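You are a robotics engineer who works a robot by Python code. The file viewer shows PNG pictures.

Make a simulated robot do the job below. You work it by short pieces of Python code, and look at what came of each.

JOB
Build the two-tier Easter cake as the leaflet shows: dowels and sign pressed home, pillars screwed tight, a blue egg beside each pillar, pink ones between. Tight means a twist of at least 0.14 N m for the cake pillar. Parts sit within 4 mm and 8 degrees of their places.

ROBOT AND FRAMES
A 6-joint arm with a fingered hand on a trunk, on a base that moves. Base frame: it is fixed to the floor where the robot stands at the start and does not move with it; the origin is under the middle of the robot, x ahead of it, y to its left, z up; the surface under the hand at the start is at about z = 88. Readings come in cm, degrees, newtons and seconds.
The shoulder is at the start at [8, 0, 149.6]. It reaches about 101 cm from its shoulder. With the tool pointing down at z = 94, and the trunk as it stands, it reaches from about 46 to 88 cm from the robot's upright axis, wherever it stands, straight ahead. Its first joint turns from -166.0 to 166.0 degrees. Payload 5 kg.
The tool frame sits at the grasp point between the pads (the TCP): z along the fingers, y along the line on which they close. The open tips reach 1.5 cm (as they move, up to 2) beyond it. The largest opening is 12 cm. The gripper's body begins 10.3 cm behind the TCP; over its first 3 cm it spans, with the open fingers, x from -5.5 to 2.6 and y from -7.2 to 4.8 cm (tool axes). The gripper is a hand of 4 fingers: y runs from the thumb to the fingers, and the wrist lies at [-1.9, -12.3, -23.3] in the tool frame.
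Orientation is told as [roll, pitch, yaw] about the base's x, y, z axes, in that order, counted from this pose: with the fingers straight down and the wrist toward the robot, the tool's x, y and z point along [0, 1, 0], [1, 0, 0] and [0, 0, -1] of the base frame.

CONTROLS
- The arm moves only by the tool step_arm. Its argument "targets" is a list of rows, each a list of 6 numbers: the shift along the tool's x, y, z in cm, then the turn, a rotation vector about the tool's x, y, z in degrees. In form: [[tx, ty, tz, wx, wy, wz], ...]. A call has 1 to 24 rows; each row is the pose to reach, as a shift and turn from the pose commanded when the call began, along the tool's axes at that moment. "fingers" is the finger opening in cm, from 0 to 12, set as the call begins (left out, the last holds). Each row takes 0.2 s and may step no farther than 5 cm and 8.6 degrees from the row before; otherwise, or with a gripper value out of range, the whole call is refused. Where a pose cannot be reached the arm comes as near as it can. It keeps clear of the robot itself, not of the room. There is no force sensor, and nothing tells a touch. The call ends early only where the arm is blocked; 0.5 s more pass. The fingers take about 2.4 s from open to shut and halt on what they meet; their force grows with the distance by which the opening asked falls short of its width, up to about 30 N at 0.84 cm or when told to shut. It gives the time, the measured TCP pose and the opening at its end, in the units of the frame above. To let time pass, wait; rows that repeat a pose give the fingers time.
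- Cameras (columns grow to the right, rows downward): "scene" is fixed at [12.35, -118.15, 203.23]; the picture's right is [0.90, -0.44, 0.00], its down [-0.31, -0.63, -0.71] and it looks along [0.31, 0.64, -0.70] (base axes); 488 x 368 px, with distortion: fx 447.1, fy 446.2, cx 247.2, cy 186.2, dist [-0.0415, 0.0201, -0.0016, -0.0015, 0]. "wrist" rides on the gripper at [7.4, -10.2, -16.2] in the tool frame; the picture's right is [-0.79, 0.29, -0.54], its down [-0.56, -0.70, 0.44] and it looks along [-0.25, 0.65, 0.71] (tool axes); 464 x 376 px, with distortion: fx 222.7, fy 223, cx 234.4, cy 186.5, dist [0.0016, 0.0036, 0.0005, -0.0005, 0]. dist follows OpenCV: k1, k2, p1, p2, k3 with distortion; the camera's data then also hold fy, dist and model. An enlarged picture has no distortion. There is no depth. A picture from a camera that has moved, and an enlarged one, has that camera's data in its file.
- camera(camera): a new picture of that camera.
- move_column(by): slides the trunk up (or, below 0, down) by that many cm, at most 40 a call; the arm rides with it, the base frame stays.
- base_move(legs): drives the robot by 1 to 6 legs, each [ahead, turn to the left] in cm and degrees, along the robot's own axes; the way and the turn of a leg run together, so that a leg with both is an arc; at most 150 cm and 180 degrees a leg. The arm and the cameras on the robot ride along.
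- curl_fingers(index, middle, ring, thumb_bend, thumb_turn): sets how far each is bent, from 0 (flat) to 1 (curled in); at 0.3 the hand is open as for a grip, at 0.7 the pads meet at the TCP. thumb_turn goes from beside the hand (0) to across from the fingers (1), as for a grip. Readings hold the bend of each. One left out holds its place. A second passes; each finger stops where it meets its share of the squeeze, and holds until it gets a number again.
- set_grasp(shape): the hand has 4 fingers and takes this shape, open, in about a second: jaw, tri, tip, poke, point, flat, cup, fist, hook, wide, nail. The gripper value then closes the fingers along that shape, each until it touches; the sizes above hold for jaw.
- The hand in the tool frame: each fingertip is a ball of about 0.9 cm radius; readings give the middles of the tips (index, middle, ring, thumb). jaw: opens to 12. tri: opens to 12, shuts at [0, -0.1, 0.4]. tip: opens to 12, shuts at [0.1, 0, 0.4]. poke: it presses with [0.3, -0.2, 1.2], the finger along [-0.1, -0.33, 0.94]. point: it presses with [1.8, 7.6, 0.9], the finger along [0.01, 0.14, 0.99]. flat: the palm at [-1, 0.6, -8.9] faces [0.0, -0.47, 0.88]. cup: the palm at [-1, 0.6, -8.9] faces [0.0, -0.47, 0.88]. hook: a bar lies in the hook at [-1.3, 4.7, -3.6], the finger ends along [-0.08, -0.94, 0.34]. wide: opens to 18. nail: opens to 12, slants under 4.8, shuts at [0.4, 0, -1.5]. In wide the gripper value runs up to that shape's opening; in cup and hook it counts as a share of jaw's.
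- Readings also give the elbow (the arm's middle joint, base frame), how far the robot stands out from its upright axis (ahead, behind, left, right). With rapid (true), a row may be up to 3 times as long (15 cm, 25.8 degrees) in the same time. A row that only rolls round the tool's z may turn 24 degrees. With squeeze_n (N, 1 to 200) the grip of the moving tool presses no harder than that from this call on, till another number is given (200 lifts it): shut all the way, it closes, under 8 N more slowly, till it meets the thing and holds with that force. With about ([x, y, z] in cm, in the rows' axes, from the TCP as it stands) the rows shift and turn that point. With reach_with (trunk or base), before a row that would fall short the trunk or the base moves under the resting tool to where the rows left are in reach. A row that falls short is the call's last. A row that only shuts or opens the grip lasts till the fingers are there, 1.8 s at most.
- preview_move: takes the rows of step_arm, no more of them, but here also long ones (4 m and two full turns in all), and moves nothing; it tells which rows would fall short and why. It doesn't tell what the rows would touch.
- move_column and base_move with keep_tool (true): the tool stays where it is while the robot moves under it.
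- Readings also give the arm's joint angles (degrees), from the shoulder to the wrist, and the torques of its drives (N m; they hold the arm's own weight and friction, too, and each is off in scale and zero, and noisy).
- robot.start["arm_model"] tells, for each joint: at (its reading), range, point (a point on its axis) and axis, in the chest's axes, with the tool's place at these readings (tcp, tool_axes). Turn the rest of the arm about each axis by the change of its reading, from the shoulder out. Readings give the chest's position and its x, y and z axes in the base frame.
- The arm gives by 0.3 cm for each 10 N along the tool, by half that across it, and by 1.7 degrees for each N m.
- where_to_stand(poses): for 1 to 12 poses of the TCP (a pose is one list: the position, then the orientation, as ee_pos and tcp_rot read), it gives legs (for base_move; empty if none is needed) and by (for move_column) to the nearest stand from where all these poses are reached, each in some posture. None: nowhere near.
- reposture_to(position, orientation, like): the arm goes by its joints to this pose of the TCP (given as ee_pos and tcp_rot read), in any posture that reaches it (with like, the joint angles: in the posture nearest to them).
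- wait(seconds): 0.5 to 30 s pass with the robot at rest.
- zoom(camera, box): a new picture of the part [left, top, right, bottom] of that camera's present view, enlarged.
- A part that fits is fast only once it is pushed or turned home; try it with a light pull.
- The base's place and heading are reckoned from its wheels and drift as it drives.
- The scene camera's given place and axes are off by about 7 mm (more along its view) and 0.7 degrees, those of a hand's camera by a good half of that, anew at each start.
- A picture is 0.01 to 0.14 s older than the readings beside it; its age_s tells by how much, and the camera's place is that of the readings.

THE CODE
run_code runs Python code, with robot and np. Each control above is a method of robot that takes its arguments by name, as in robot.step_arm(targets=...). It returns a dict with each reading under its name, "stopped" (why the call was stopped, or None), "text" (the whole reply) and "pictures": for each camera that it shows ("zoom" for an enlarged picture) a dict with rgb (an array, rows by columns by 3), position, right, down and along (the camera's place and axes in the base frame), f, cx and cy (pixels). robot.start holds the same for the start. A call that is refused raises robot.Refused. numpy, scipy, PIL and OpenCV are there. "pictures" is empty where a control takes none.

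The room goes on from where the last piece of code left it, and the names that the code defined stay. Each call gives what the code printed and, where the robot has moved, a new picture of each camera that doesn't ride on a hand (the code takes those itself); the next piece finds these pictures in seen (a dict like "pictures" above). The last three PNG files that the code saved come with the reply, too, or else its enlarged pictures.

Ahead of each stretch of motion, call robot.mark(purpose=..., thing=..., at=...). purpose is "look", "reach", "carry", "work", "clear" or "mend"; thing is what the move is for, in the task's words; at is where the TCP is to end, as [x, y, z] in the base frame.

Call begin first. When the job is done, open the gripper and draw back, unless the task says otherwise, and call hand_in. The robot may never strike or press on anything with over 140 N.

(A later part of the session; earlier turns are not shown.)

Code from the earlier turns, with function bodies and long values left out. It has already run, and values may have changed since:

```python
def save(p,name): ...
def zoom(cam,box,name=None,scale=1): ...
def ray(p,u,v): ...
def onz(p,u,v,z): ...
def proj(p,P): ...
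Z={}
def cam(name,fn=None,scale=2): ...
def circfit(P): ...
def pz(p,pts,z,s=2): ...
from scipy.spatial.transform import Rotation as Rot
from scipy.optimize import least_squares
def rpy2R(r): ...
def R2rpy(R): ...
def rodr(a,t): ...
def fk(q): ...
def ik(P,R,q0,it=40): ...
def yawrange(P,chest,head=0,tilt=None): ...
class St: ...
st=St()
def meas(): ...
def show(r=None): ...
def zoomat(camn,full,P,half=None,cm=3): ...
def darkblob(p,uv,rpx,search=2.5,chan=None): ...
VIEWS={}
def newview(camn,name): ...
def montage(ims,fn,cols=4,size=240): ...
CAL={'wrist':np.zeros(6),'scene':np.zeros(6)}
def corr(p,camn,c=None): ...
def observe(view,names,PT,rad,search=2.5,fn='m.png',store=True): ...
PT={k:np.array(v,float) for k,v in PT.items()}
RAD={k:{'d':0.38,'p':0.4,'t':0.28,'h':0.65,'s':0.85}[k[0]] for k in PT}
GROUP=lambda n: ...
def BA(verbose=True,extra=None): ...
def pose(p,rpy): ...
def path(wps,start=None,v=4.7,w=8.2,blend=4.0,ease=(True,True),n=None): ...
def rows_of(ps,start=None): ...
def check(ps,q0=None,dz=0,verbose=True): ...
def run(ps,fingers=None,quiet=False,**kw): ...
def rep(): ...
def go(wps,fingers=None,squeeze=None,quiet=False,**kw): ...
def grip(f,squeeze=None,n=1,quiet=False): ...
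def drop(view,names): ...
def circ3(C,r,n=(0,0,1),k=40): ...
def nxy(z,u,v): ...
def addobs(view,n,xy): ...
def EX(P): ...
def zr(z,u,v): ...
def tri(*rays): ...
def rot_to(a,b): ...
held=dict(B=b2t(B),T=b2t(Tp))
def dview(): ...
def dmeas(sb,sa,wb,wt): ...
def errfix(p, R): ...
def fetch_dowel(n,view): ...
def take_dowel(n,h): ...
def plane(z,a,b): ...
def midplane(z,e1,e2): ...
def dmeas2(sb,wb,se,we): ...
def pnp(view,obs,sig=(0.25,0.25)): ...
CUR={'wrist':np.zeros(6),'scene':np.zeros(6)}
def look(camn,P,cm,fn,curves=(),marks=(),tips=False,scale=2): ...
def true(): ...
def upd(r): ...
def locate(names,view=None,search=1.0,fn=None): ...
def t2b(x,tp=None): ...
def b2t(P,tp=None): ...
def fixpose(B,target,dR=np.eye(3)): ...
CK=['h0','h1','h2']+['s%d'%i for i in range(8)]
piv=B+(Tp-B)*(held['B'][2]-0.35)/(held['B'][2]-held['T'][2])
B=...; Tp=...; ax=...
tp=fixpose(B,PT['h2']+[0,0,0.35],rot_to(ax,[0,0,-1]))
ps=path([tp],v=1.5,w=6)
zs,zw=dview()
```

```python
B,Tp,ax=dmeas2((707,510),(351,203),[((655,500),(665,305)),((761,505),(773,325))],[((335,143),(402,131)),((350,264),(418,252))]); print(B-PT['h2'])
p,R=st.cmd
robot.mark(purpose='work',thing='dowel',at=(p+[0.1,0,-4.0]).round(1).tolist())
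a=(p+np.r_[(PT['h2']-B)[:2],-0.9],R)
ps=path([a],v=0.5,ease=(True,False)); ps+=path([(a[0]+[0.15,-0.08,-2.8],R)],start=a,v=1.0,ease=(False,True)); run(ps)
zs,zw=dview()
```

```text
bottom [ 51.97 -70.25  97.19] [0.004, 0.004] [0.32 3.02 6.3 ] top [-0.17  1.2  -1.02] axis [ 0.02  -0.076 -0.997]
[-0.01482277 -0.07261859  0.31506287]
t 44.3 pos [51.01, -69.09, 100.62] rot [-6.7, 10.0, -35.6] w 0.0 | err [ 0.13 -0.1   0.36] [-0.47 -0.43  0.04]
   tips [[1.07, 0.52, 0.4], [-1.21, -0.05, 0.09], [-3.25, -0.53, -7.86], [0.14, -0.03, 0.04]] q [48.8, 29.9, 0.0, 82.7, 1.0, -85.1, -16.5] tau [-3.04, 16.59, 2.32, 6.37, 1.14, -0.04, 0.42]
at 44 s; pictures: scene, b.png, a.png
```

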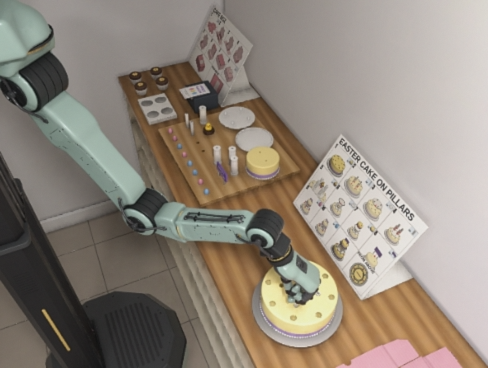

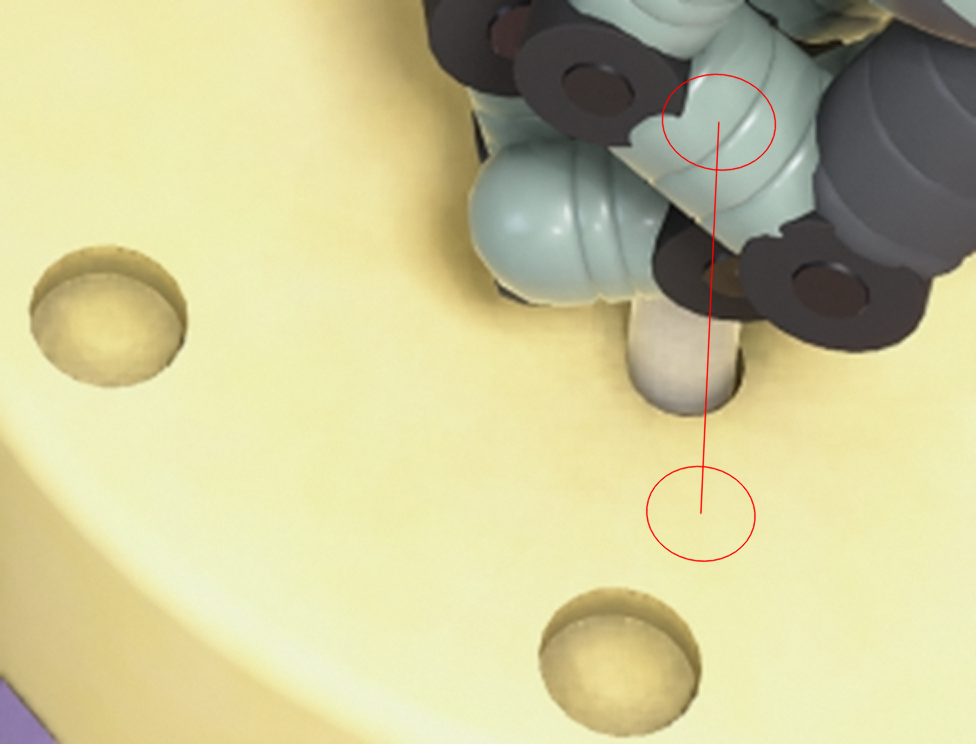

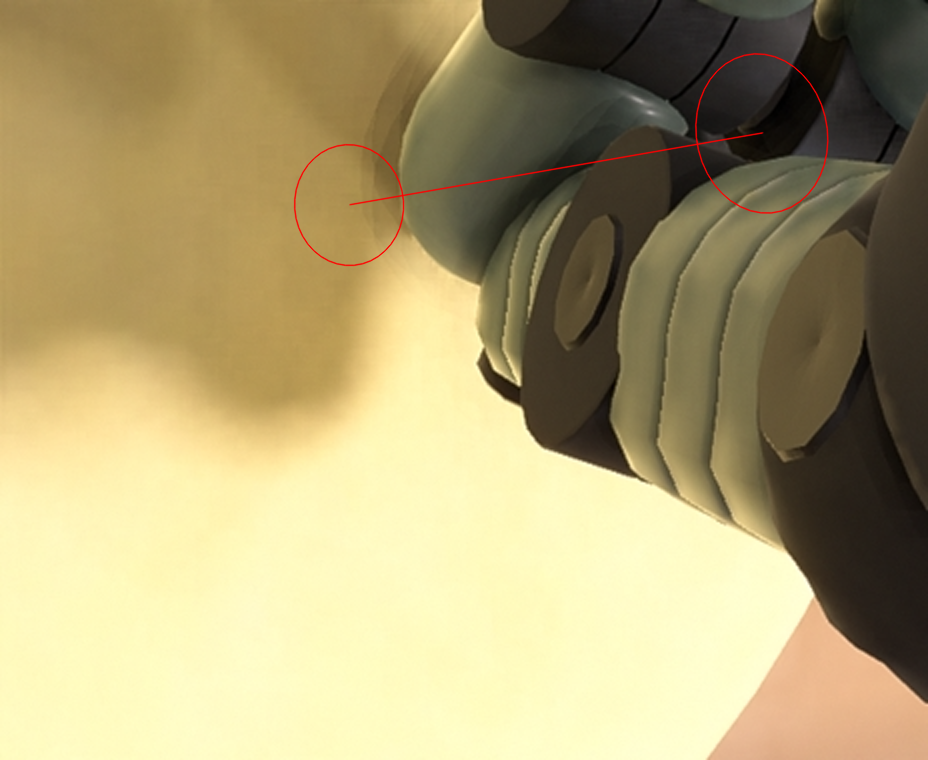

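```python
p,R=st.cmd
robot.mark(purpose='clear',thing='dowel',at=(p+[0,0,0.4]).round(1).tolist())
run([(p+[0.1,-0.1,0.35],R)]*5,fingers=5.0)
zs=look('scene',PT['h2']+[0,0,2],7,'b.png'); zw=look('wrist',PT['h2']+[0,0,2],5,'a.png')
```

```text
t 45.8 pos [51.07, -68.83, 100.84] rot [-6.6, 9.9, -35.3] w 5.95 | err [0.09 0.26 0.23] [-0.45 -0.57  0.32]
   tips [[1.23, 3.92, 0.49], [-1.16, 4.5, 0.46], [-3.3, -0.77, -6.61], [-0.07, -3.6, 0.37]] q [48.9, 29.8, 0.0, 83.0, 1.2, -85.3, -16.6] tau [-1.1, 22.39, 1.57, 6.61, 0.41, 1.38, 0.11]
at 46 s; pictures: scene, b.png, a.png
```

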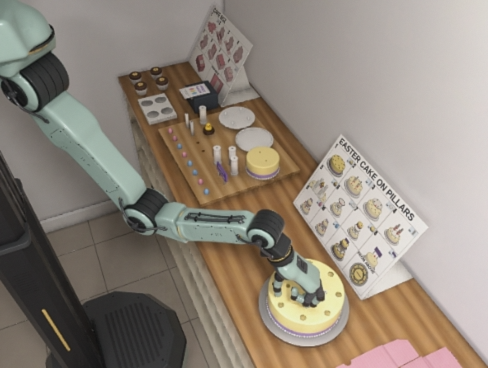

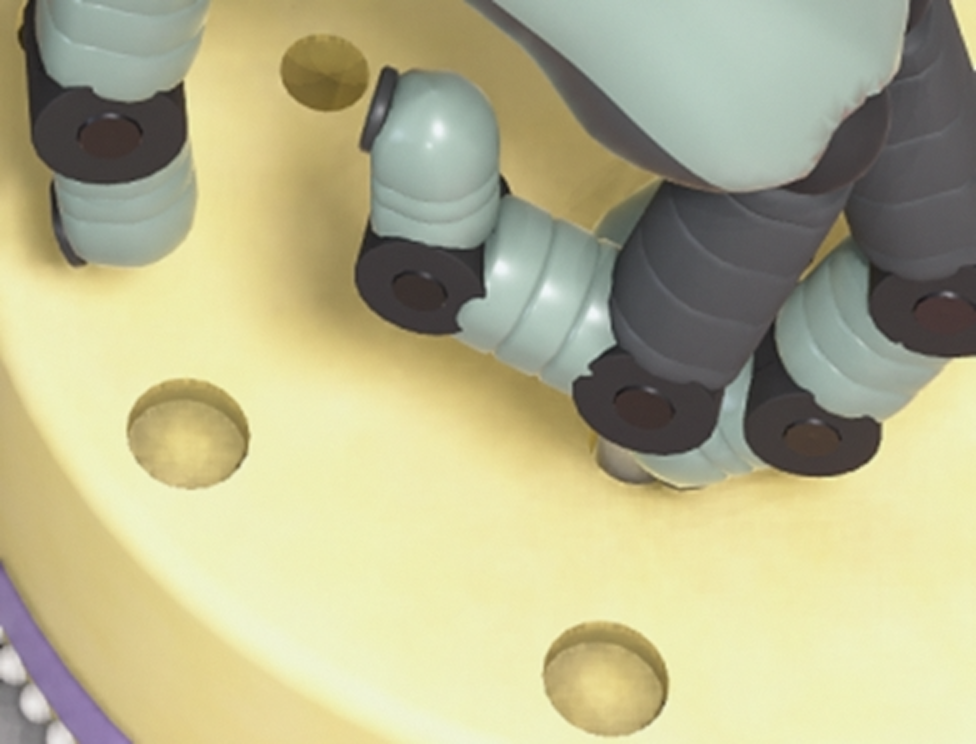

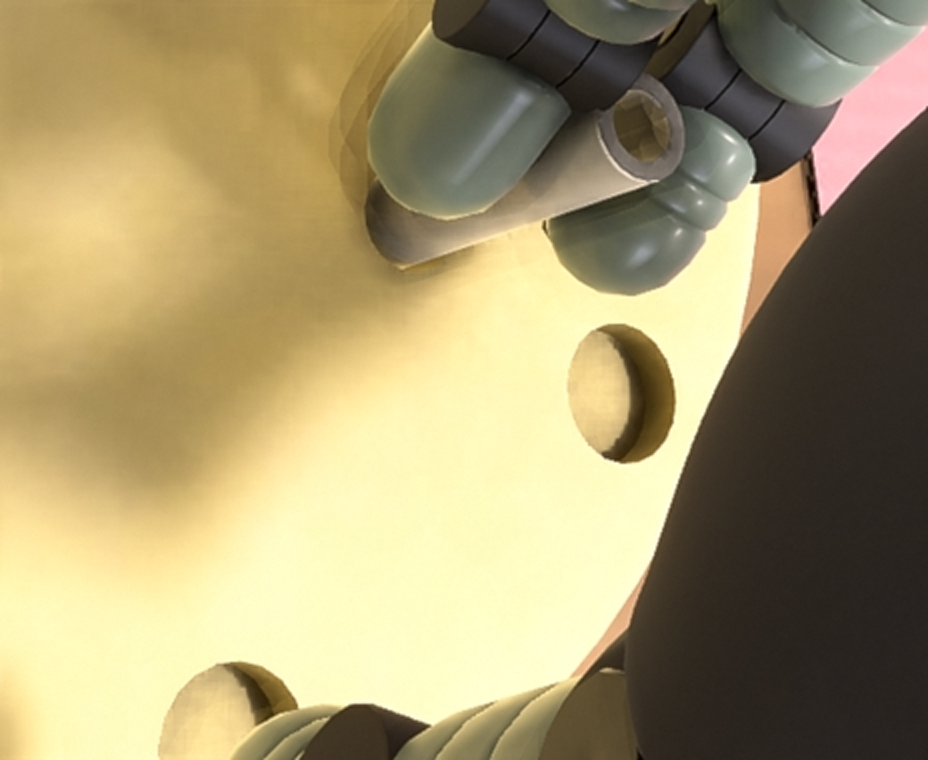

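```python
print(st.last['bend'])
robot.mark(purpose='mend',thing='dowel',at=st.cmd[0].round(1).tolist())
upd(robot.curl_fingers(index=0.33)); show()
zs=look('scene',PT['h2']+[2,0,2],12,'b.png'); zw=look('wrist',PT['h2']+[1.5,-1,2],6,'a.png')
```

```text
[0.5, 0.46, 0.95, 0.52, 1.0]
t 47.6 pos [51.14, -69.12, 100.62] rot [-6.6, 10.3, -35.5] w 7.15 stop None
  tips [[1.13, 5.04, 0.58], [-1.17, 3.57, 0.62], [-3.3, -0.77, -6.61], [-0.07, -3.6, 0.37]] bend [0.42, 0.52, 0.95, 0.51, 1.0]
  q [48.8, 30.1, 0.0, 82.5, 1.0, -85.4, -16.5] tau [-1.88, 23.26, 1.7, 8.73, 0.76, 0.77, 0.26] chest [0.3, -20.7, 149.6]
at 48 s; pictures: scene, b.png, a.png
```

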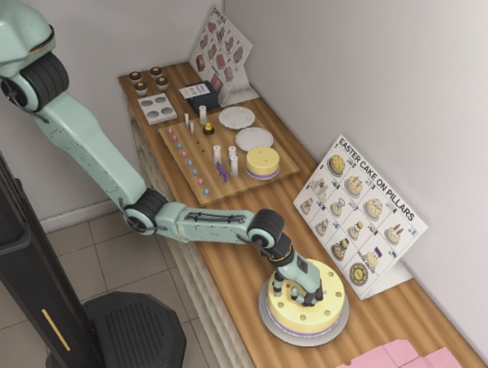

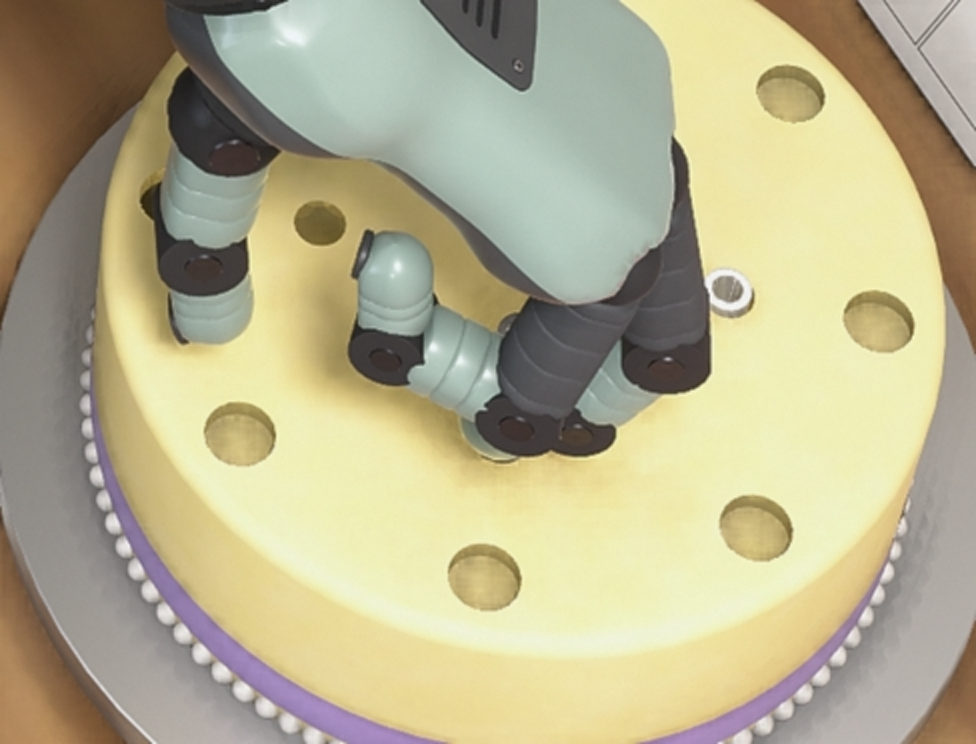

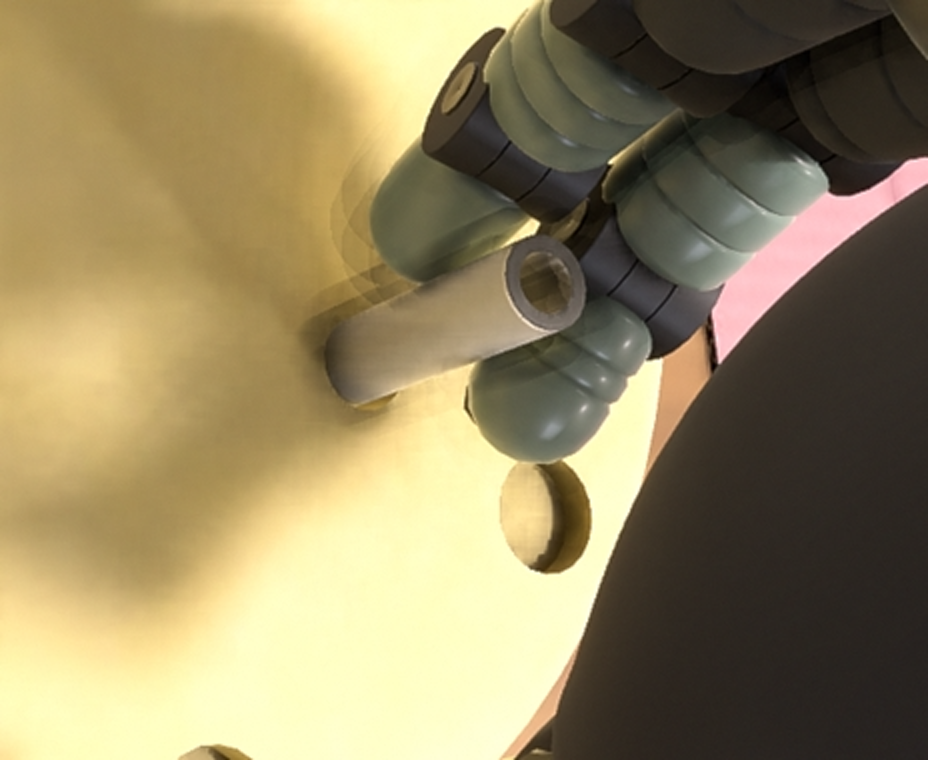

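```python
p,R=st.cmd
a=(p+R@[-0.45,1.3,0]*np.array([1,1,0]),R)
up=pose(a[0]+[0,0,5.5],[0,0,-35])
robot.mark(purpose='clear',thing='dowel',at=up[0].round(1).tolist())
run(path([a],v=0.7)+path([up],start=a,v=2.5,w=5))
Z['c2']=zoom('scene',[252,250,357,350],'b.png',2); zw=look('wrist',PT['h2']+[1.5,-1,2],6,'a.png')
```

```text
t 49.3 pos [51.77, -70.07, 106.01] rot [-0.1, 0.2, -34.8] w 8.81 | err [-0.    0.13 -0.1 ] [0.03 0.22 0.2 ]
   tips [[0.79, 6.74, 0.34], [-1.0, 3.64, 0.59], [-3.3, -0.77, -6.61], [-0.07, -3.6, 0.37]] q [52.9, 29.0, 0.0, 90.9, 11.1, -84.5, -16.3] tau [-1.08, 23.97, 0.96, 8.79, 0.57, 0.99, 0.22]
at 49 s; pictures: scene, b.png, a.png
```

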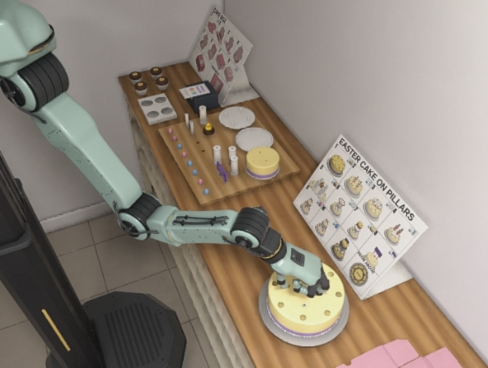

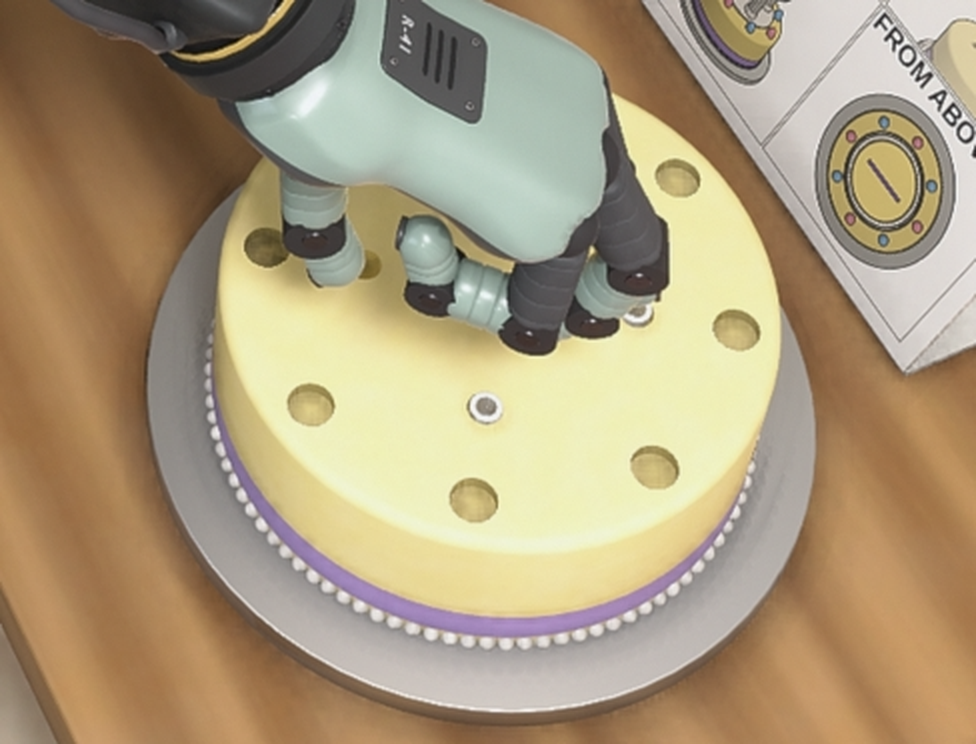

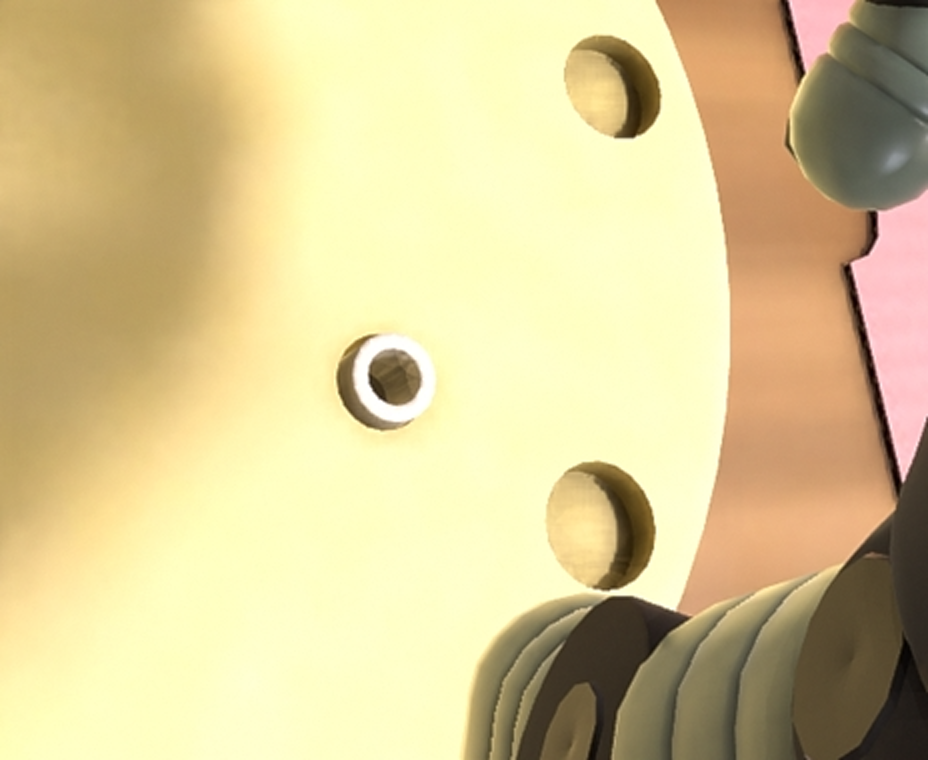

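```python
robot.mark(purpose='reach',thing='dowel',at=(PT['d2']+[0,0,-0.8]).round(1).tolist())
upd(robot.set_grasp(shape='tip')); show()
CN=['h%d'%i for i in range(4)]+['s%d'%i for i in range(8)]
C0=np.mean([PT[n] for n in CN],0); LOC={n:PT[n]-C0 for n in CN}
print(C0,{n:(round(float(np.hypot(*LOC[n][:2])),2),round(float(np.degrees(np.arctan2(LOC[n][1],LOC[n][0]))),1)) for n in CN})
cake=dict(c=C0.copy(),th=0.)
def Rz(a): return Rot.from_euler('z',a,degrees=True).as_matrix()
def setcake(c,th):
    cake['c']=np.array(c,float); cake['th']=th
    for n in LOC: PT[n]=cake['c']+Rz(th)@LOC[n]
def scenecake(names,search=0.8,fn=None):
    newview('scene','Sx'); ob=observe('Sx',names,PT,RAD,search=search,fn=fn or '/tmp/m.jpg',store=False)
    q=corr(VIEWS['Sx']['p'],'scene'); Rc=np.array([q['right'],q['down'],q['along']]).T; X={}
    for n,xy in ob.items():
        d=Rc@np.r_[xy,1]; X[n]=q['position']+d*(PT[n][2]-q['position'][2])/d[2]
    f=lambda x:np.concatenate([(np.r_[x[:2],0]+Rz(x[2])@LOC[n]-X[n])[:2] for n in X])
    s=least_squares(f,np.r_[cake['c'][:2],cake['th']],loss='soft_l1',f_scale=0.05); s=least_squares(f,s.x,loss='cauchy',f_scale=0.03)
    old=np.r_[cake['c'][:2],cake['th']]; setcake(np.r_[s.x[:2],C0[2]],s.x[2])
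    print('cake',s.x.round(2),'change',(s.x-old).round(2),dict(zip(X,np.linalg.norm(f(s.x).reshape(-1,2),axis=1).round(2).tolist())))
zc=corr(Z['c2'],'scene'); zc['scale']=2
X={n:onz(zc,(u+.5)/2-.5,(v+.5)/2-.5,C0[2]) for n,(u,v) in dict(s2=(677,178),s3=(736,330),s4=(654,467),s5=(473,500),s6=(311,404)).items()}
s=least_squares(lambda x:np.concatenate([(np.r_[x[:2],0]+Rz(x[2])@LOC[n]-X[n])[:2] for n in X]),[55,-65,0]); print(s.x,s.cost); setcake(np.r_[s.x[:2],C0[2]],s.x[2])
scenecake(['s2','s3','s4','s5','s6'],fn='m.png')
zs=look('scene',t2b([0,0,-4]),14,'b.png',tips=True)
```

```text
t 50.2 pos [51.76, -70.08, 106.0] rot [-0.1, 0.2, -34.8] w 11.4 stop None
  tips [[0.03, 6.82, 0.3], [-1.19, -0.39, -4.87], [-3.3, -0.77, -6.61], [-0.04, -6.94, 0.21]] bend [0.3, 0.9, 0.95, 0.34, 0.98]
  q [52.9, 29.0, 0.0, 90.8, 11.1, -84.5, -16.3] tau [-0.8, 23.96, 1.89, 8.5, 0.63, 1.08, 0.24] chest [0.31, -20.67, 149.6]
[ 55.31134138 -66.31782454  96.87504484] {'h0': (5.09, 49.0), 'h1': (5.09, 139.1), 'h2': (5.1, -130.8), 'h3': (5.09, -40.8), 's0': (8.8, 94.1), 's1': (8.79, 49.1), 's2': (8.78, 4.1), 's3': (8.78, -40.9), 's4': (8.77, -85.9), 's5': (8.79, -130.9), 's6': (8.79, -175.9), 's7': (8.78, 139.2)}
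[ 57.10197438 -66.93663313   3.78903625] 0.0005934178497546479
cake [ 57.1  -66.97   3.87] change [-0.   -0.03  0.08] {'s2': 0.0, 's3': 0.01, 's4': 0.01, 's5': 0.01, 's6': 0.01}
at 50 s; pictures: scene, m.png, b.png
```

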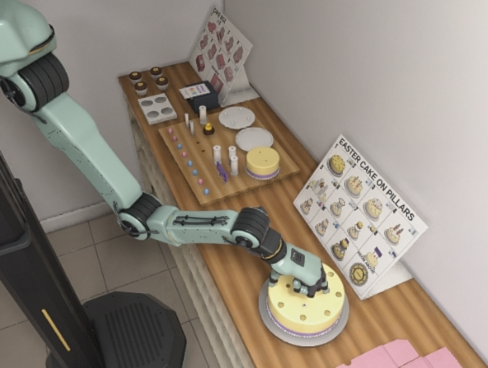

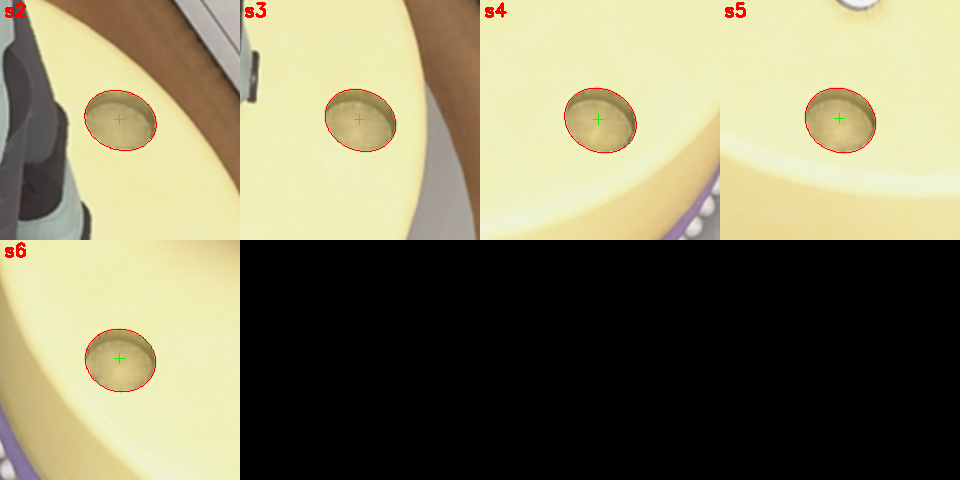

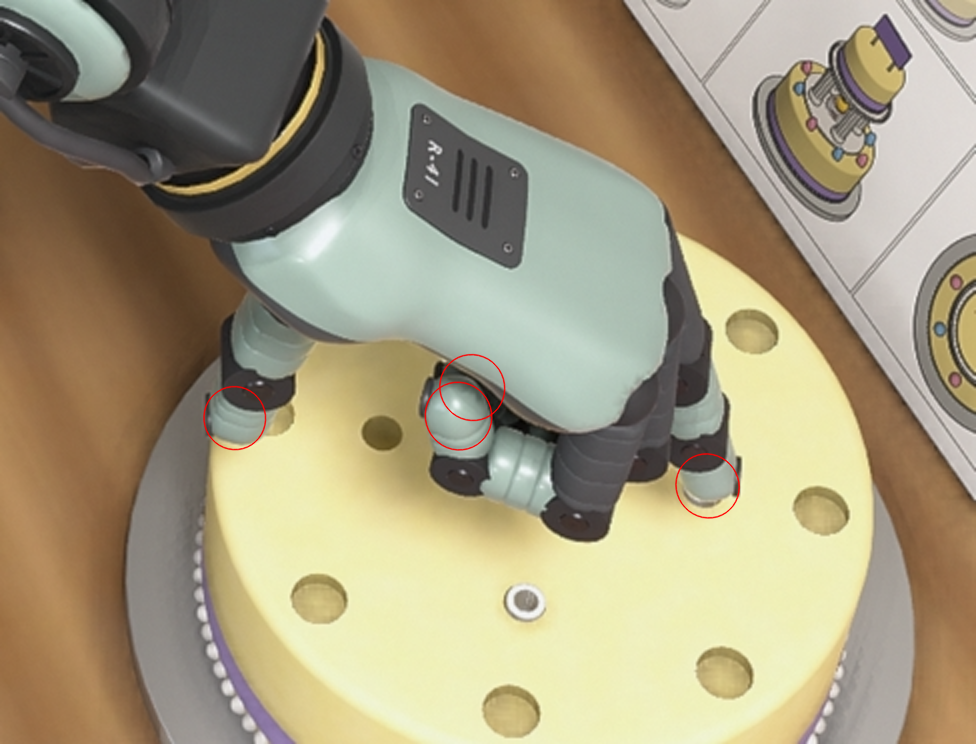

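```python
def errfix(p,R):
    pm,Rm=true(); return (np.array(p)-(pm-st.cmd[0]), (st.cmd[1]@Rm.T)@R)
OFFB=np.array([0.0,0.22,-0.12])
def fetch_dowel(n,names):
    R=rpy2R([0,0,15]); g=PT[n]+[0,0,-0.8]-R@[0.05,0,0]
    robot.mark(purpose='reach',thing='dowel',at=g.round(1).tolist())
    go([pose(st.cmd[0]+[0,5,2.5],[0,0,-30]),pose(g+[0,-7,9],[0,0,12]),(g+[0,0,3]-OFFB,R)],fingers=3.4,blend=6)
    locate(names,fn='m.png')
    go([errfix(g,R)],v=1.8); locate(names); print('dowel in tool',b2t(PT[n]).round(2))
    return look('wrist',t2b([0,0,1]),5,'a.png',tips=True)
zw=fetch_dowel('d2',['d1','d2','p1'])
```

```text
check rows 21 err 0.00 margin 16 elbow z 109 maxdq 7 q [-43.  18.  96. -16. -80.  25.]
t 55.0 pos [55.54, 17.29, 98.69] rot [-0.1, 0.1, 15.1] w 3.18 | err [-0.01  0.17 -0.08] [-0.12  0.07  0.1 ]
   tips [[0.09, 2.52, 0.56], [-1.12, -0.41, -5.67], [-3.32, -0.8, -6.44], [-0.02, -2.62, 0.37]] q [-43.3, 17.7, 0.0, 95.9, -16.4, -80.3, 25.4] tau [-1.24, 20.0, 2.17, 8.29, -0.22, 0.98, 0.19]
pnp [-0.   -0.02  0.    0.06  0.   -0.06] {'d1': 0.3, 'd2': 0.2, 'p1': 0.2}
true-meas [0.03 0.03 0.02] [-0.01 -0.04  0.08] true-cmd [ 0.02  0.2  -0.06] [-0.13  0.03  0.18]
check rows 2 err 0.00 margin 37 elbow z 112 maxdq 2 q [-43.  16.  93. -17. -76.  27.]
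t 55.8 pos [55.66, 17.22, 95.44] rot [-0.2, 0.1, 15.0] w 3.18 | err [ 0.13  0.09 -0.28] [-0.35  0.08  0.18]
   tips [[0.09, 2.52, 0.56], [-1.12, -0.41, -5.67], [-3.32, -0.8, -6.44], [-0.02, -2.62, 0.37]] q [-43.2, 16.6, 0.0, 92.1, -16.7, -75.7, 26.7] tau [-0.16, 19.4, 1.24, 9.3, -0.26, 1.04, 0.11]
pnp [-0.05 -0.07  0.02  0.07  0.04 -0.03] {'d1': 0.5, 'd2': 0.4, 'p1': 0.3}
true-meas [ 0.05  0.09 -0.  ] [-0.01 -0.07  0.04] true-cmd [ 0.17  0.18 -0.28] [-0.36  0.01  0.22]
dowel in tool [ 0.11 -0.15 -1.01]
at 56 s; pictures: scene, m.png, a.png
```

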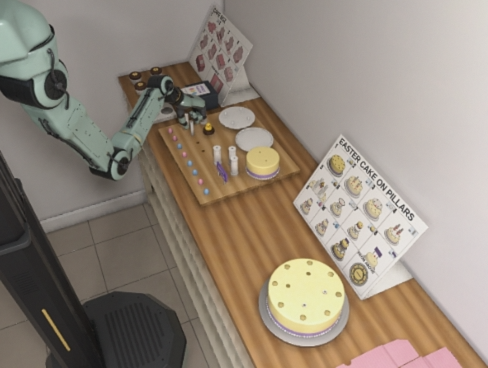

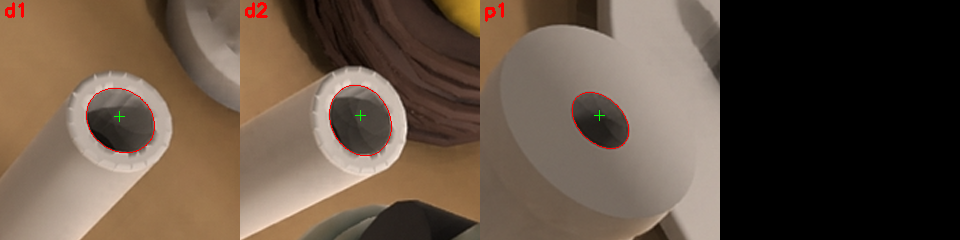

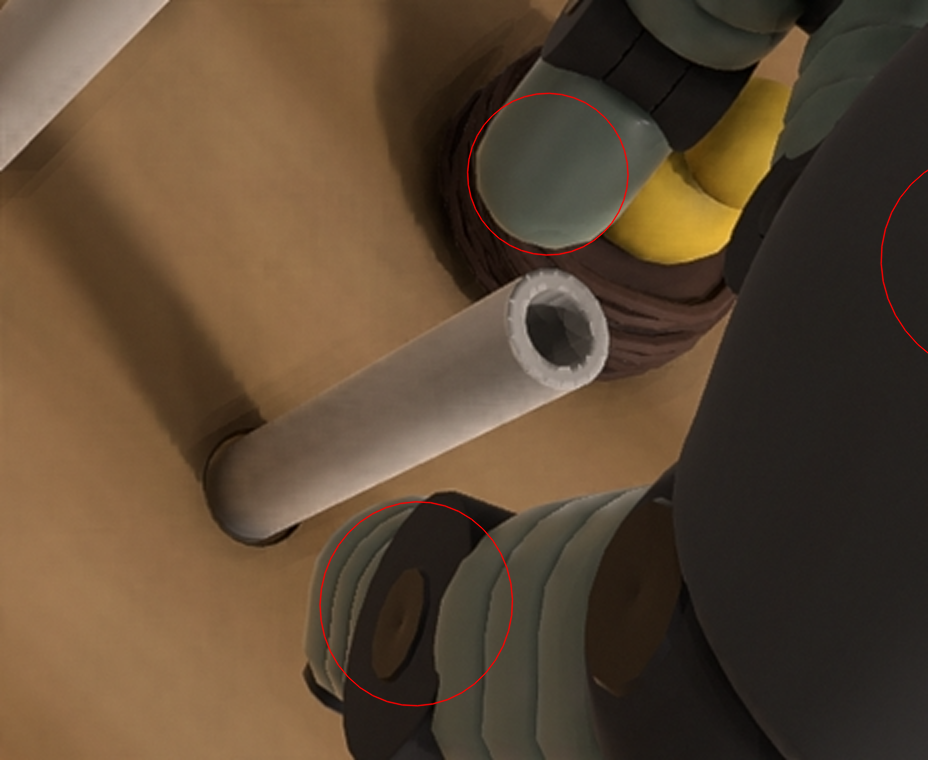

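```python
grip(0,squeeze=8)
zw=look('wrist',t2b([0,0,1]),5,'a.png',tips=True,marks=[PT['d2']])
```

```text
t 57.5 pos [55.67, 17.19, 95.48] rot [-0.1, 0.0, 15.2] w 0.47 | err [ 0.14  0.06 -0.24] [-0.23  0.    0.38]
   tips [[0.21, 1.27, 0.51], [-1.16, -0.43, -6.14], [-3.36, -0.81, -7.14], [0.01, -1.41, 0.48]] q [-43.2, 16.6, 0.0, 92.2, -16.7, -75.6, 26.8] tau [-0.76, 18.15, 1.68, 9.05, -0.28, 1.17, 0.27]
at 58 s; pictures: scene, a.png
```

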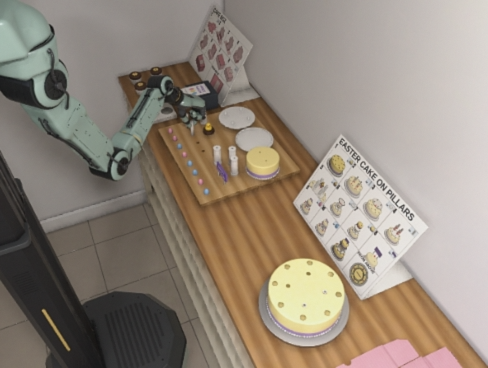

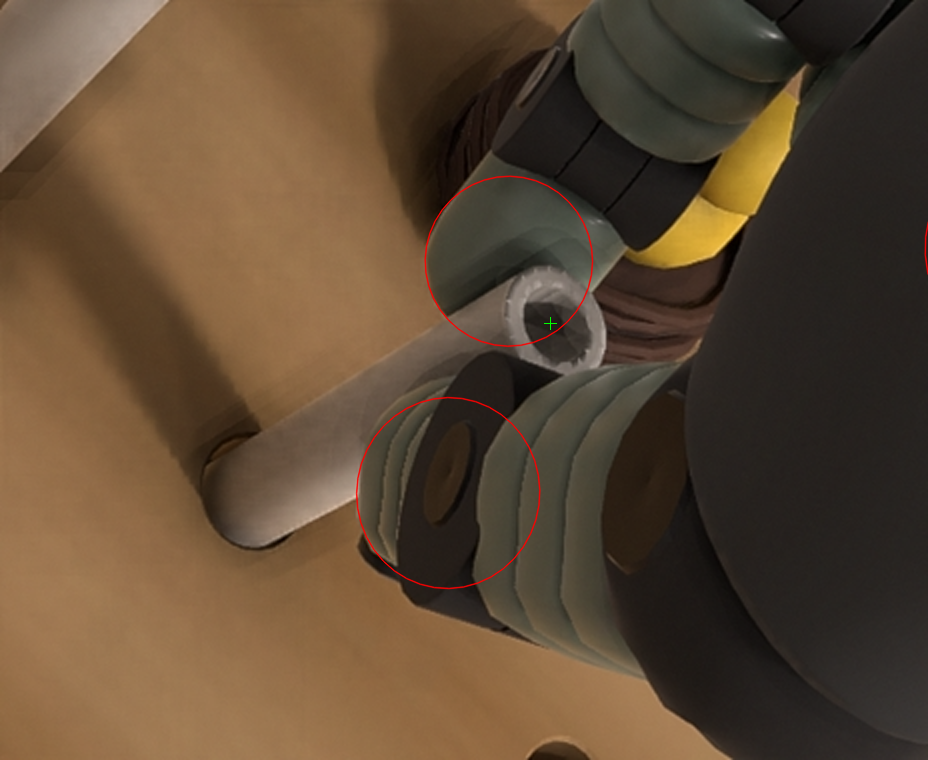

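```python
OFFC=np.array([0.1,0.12,-0.03])
def carry_dowel(h):
    p0=st.cmd[0]; hov=PT[h]+[0,0,7.9]-OFFC
    robot.mark(purpose='carry',thing='dowel',at=hov.round(1).tolist())
    ps=path([(p0+[0,0,2.5],st.cmd[1])],v=1.6,ease=(True,False))
    ps+=path([pose(p0+[0,0,12],[0,0,15]),pose(hov+[0,6,3],[0,0,-32]),pose(hov,[0,0,-35])],start=ps[-1],ease=(False,True),blend=5)
    check(ps); run(ps+ps[-1:])
    held['B']=np.array([0.1,-0.1,6.5]); held['T']=np.array([0.1,-0.1,-1.05])
    locate(['s%d'%i for i in range(8)])
    return dview()
zs,zw=carry_dowel('h0')
```

```text
check rows 22 err 0.00 margin 17 elbow z 110 maxdq 7 q [ 42.  29.  89.   4. -81.  -7.]
t 62.6 pos [60.08, -62.96, 104.8] rot [-0.2, 0.1, -35.1] w 0.53 | err [ 0.01  0.07 -0.01] [-0.11  0.2  -0.1 ]
   tips [[0.34, 1.21, 0.5], [-1.26, -0.26, -6.92], [-3.25, -0.49, -7.67], [0.11, -1.37, 0.41]] q [41.4, 28.4, 0.0, 89.4, 4.0, -81.0, -6.3] tau [-0.7, 23.47, 2.29, 8.91, 0.3, 1.21, 0.32]
pnp [ 0.09 -0.09 -0.05 -0.09 -0.02 -0.14] {'s0': 0.7, 's1': 0.2, 's2': 0.6, 's3': 2.3, 's4': 33.5, 's5': 0.7, 's6': 0.3, 's7': 5.6}
true-meas [ 0.01 -0.04  0.12] [-0.02  0.15  0.06] true-cmd [0.01 0.03 0.12] [-0.13  0.35 -0.04]
at 63 s; pictures: scene, b.png, a.png
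```

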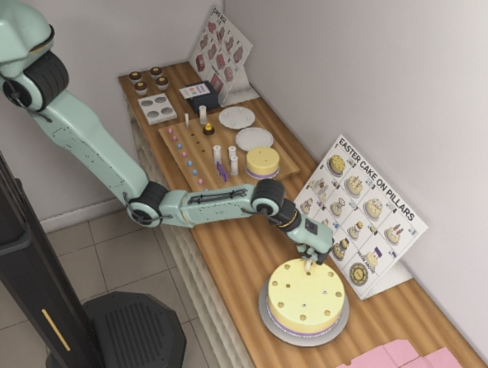

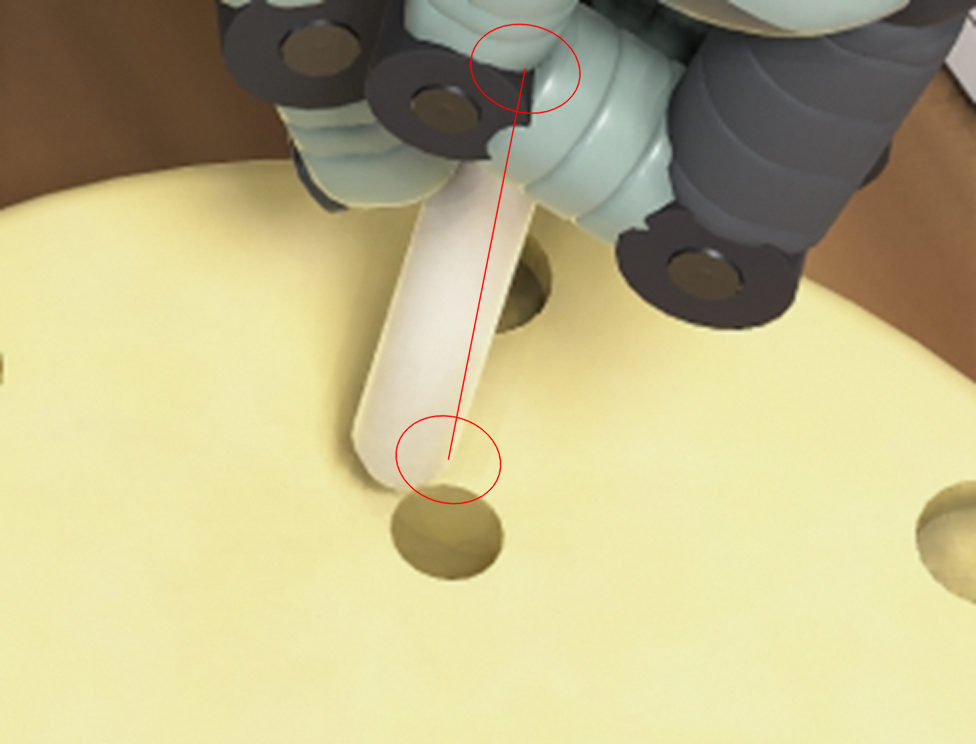

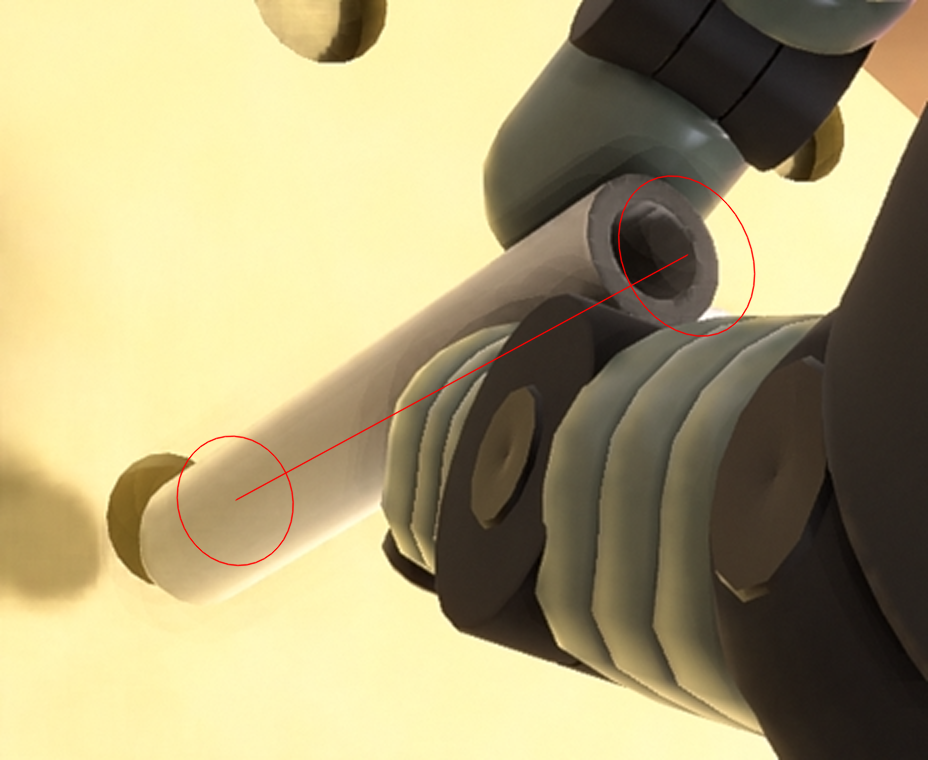

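```python
B,Tp,ax=dmeas((403,446),(478,205),(197,540),(653,250))
def over(h,dz=0.35):
    tp=fixpose(B,PT[h]+[0,0,dz],rot_to(ax,[0,0,-1]))
    robot.mark(purpose='carry',thing='dowel',at=tp[0].round(1).tolist())
    ps=path([tp],v=1.2,w=4); run(ps+ps[-1:])
    locate(['s%d'%i for i in range(8)]); print(t2b(held['B'])-PT[h])
    return dview()
zs,zw=over('h0')
```

```text
bottom [ 59.7  -62.46  98.34] [0.016, 0.016] [ 0.26 -0.6   6.59] top [ 0.3  -0.12 -0.89] len 7.49 axis [-0.062  0.031 -0.998]
t 63.5 pos [60.21, -63.28, 103.7] rot [0.4, -3.8, -35.2] w 0.53 | err [ 0.07  0.   -0.02] [-0.09  0.19 -0.19]
   tips [[0.34, 1.21, 0.5], [-1.26, -0.26, -6.92], [-3.25, -0.49, -7.67], [0.11, -1.37, 0.41]] q [42.0, 25.8, 0.0, 90.3, 5.4, -75.5, -6.9] tau [-0.65, 23.01, 1.76, 8.83, 0.44, 1.12, 0.31]
s6 out
s7 out
pnp [ 0.07  0.09 -0.07 -0.15  0.08 -0.03] {'s0': 0.4, 's1': 0.2, 's2': 0.5, 's3': 7.6, 's4': 39.2, 's5': 0.5}
true-meas [-0.18 -0.04  0.04] [-0.04  0.13 -0.1 ] true-cmd [-0.11 -0.04  0.02] [-0.13  0.32 -0.29]
[-0.11754315 -0.06774584  0.25297239]
at 63 s; pictures: scene, b.png, a.png
```

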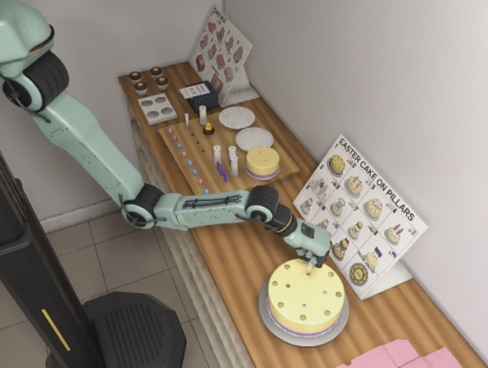

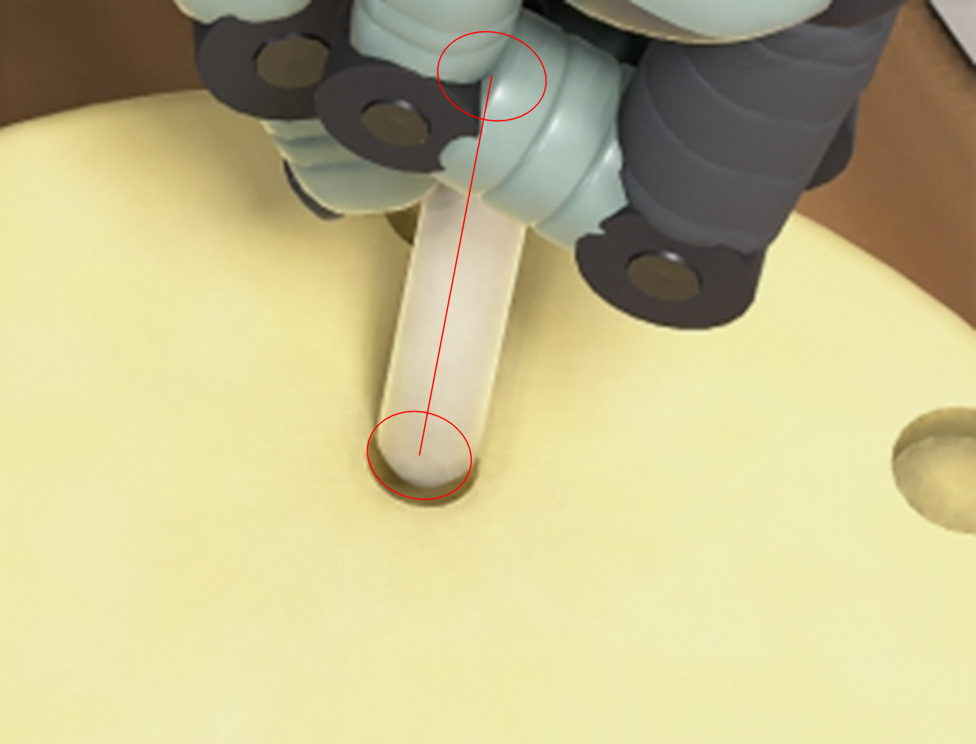

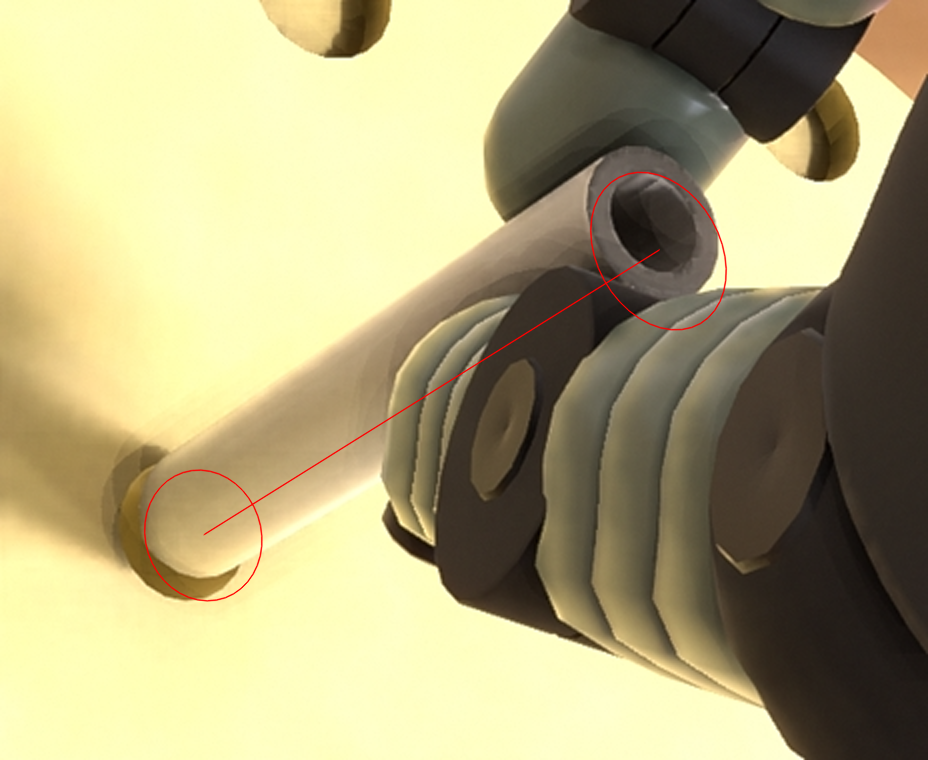

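```python
Ms=[];Mr=[]
for k in ['W1','W2','W3','W4']:
    V=VIEWS[k]; p,R=V['tcp']; c=V['p']; Rc=np.array([c['right'],c['down'],c['along']]).T
    Ms.append(R.T@(c['position']-p)); Mr.append(R.T@Rc)
print(np.round(Ms,2))
MT=np.median(Ms,0); MR=Rot.from_matrix(np.array(Mr)).mean().as_matrix()
print([np.degrees(Rot.from_matrix(MR.T@m).magnitude()).round(2) for m in Mr])
def tool_from_cam(p,c):
    b=corr(p,'wrist',CAL['wrist']+c); Rb=np.array([b['right'],b['down'],b['along']]).T
    Rn=Rb@Rot.from_rotvec(np.radians(CAL['wrist'][3:])).as_matrix().T; pn=b['position']-Rn@CAL['wrist'][:3]
    R=Rn@MR.T; return pn-R@MT,R
def locate(names,view=None,search=1.0,fn=None):
    view=view or 'tmp'; newview('wrist',view)
    ob=observe(view,names,PT,RAD,search=search,fn=fn or '/tmp/m.jpg',store=False); c=pnp(view,ob) if ob else np.zeros(6); CUR['wrist']=c
    st.true=tool_from_cam(VIEWS[view]['p'],c); p,R=meas()
    print('true-meas',(st.true[0]-p).round(2),'true-cmd',(st.true[0]-st.cmd[0]).round(2),Rot.from_matrix(st.true[1]@st.cmd[1].T).as_rotvec(degrees=True).round(2))
    return ob
locate(['s0','s1','s2','s5'])
B,Tp,ax=dmeas((429,443),(470,215),(200,514),(653,222)); print(B-PT['h0'])
def insert(h):
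    p,R=st.cmd; d=np.r_[(PT[h]-B)[:2],0]
    if np.linalg.norm(d)>0.22: raise RuntimeError('off')
    robot.mark(purpose='work',thing='dowel',at=(p+d+[0,0,-4.4]).round(1).tolist())
    a=(p+d+[0,0,-0.9],R); ps=[(p+d+[0,0,-0.1],R)]; ps+=path([a],start=ps[0],v=0.45,ease=(False,False)); ps+=path([(a[0]+[0,0,-3.3],R)],start=a,v=1.1,ease=(False,True)); run(ps)
    return dview()
zs,zw=insert('h0')
```

```text
[[  7.4  -10.12 -16.01]
 [  7.42 -10.17 -16.16]
 [  7.48 -10.35 -16.13]
 [  7.41 -10.23 -16.1 ]]
[np.float64(0.15), np.float64(0.16), np.float64(0.12), np.float64(0.16)]
pnp [ 0.05  0.12 -0.09 -0.08  0.14 -0.02] {'s0': 0.4, 's1': 0.2, 's2': 0.3, 's5': 0.2}
true-meas [-0.08  0.07  0.04] true-cmd [-0.01  0.07  0.02] [-0.03  0.17 -0.1 ]
bottom [ 60.22 -62.93  97.21] [0.007, 0.007] [ 0.23 -0.52  6.51] top [ 0.34 -0.07 -1.05] len 7.58 axis [ 0.002 -0.01  -1.   ]
[ 0.04460325 -0.02200301  0.33336057]
t 65.3 pos [60.31, -63.01, 99.28] rot [0.4, -3.8, -35.2] w 0.53 | err [ 0.22  0.25 -0.24] [-0.09  0.19 -0.19]
   tips [[0.34, 1.21, 0.5], [-1.26, -0.26, -6.92], [-3.25, -0.49, -7.67], [0.11, -1.37, 0.41]] q [41.9, 24.0, 0.0, 85.6, 5.6, -69.2, -7.4] tau [-1.01, 21.65, 1.99, 9.86, 0.44, 1.21, 0.18]
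at 65 s; pictures: scene, b.png, a.png
```

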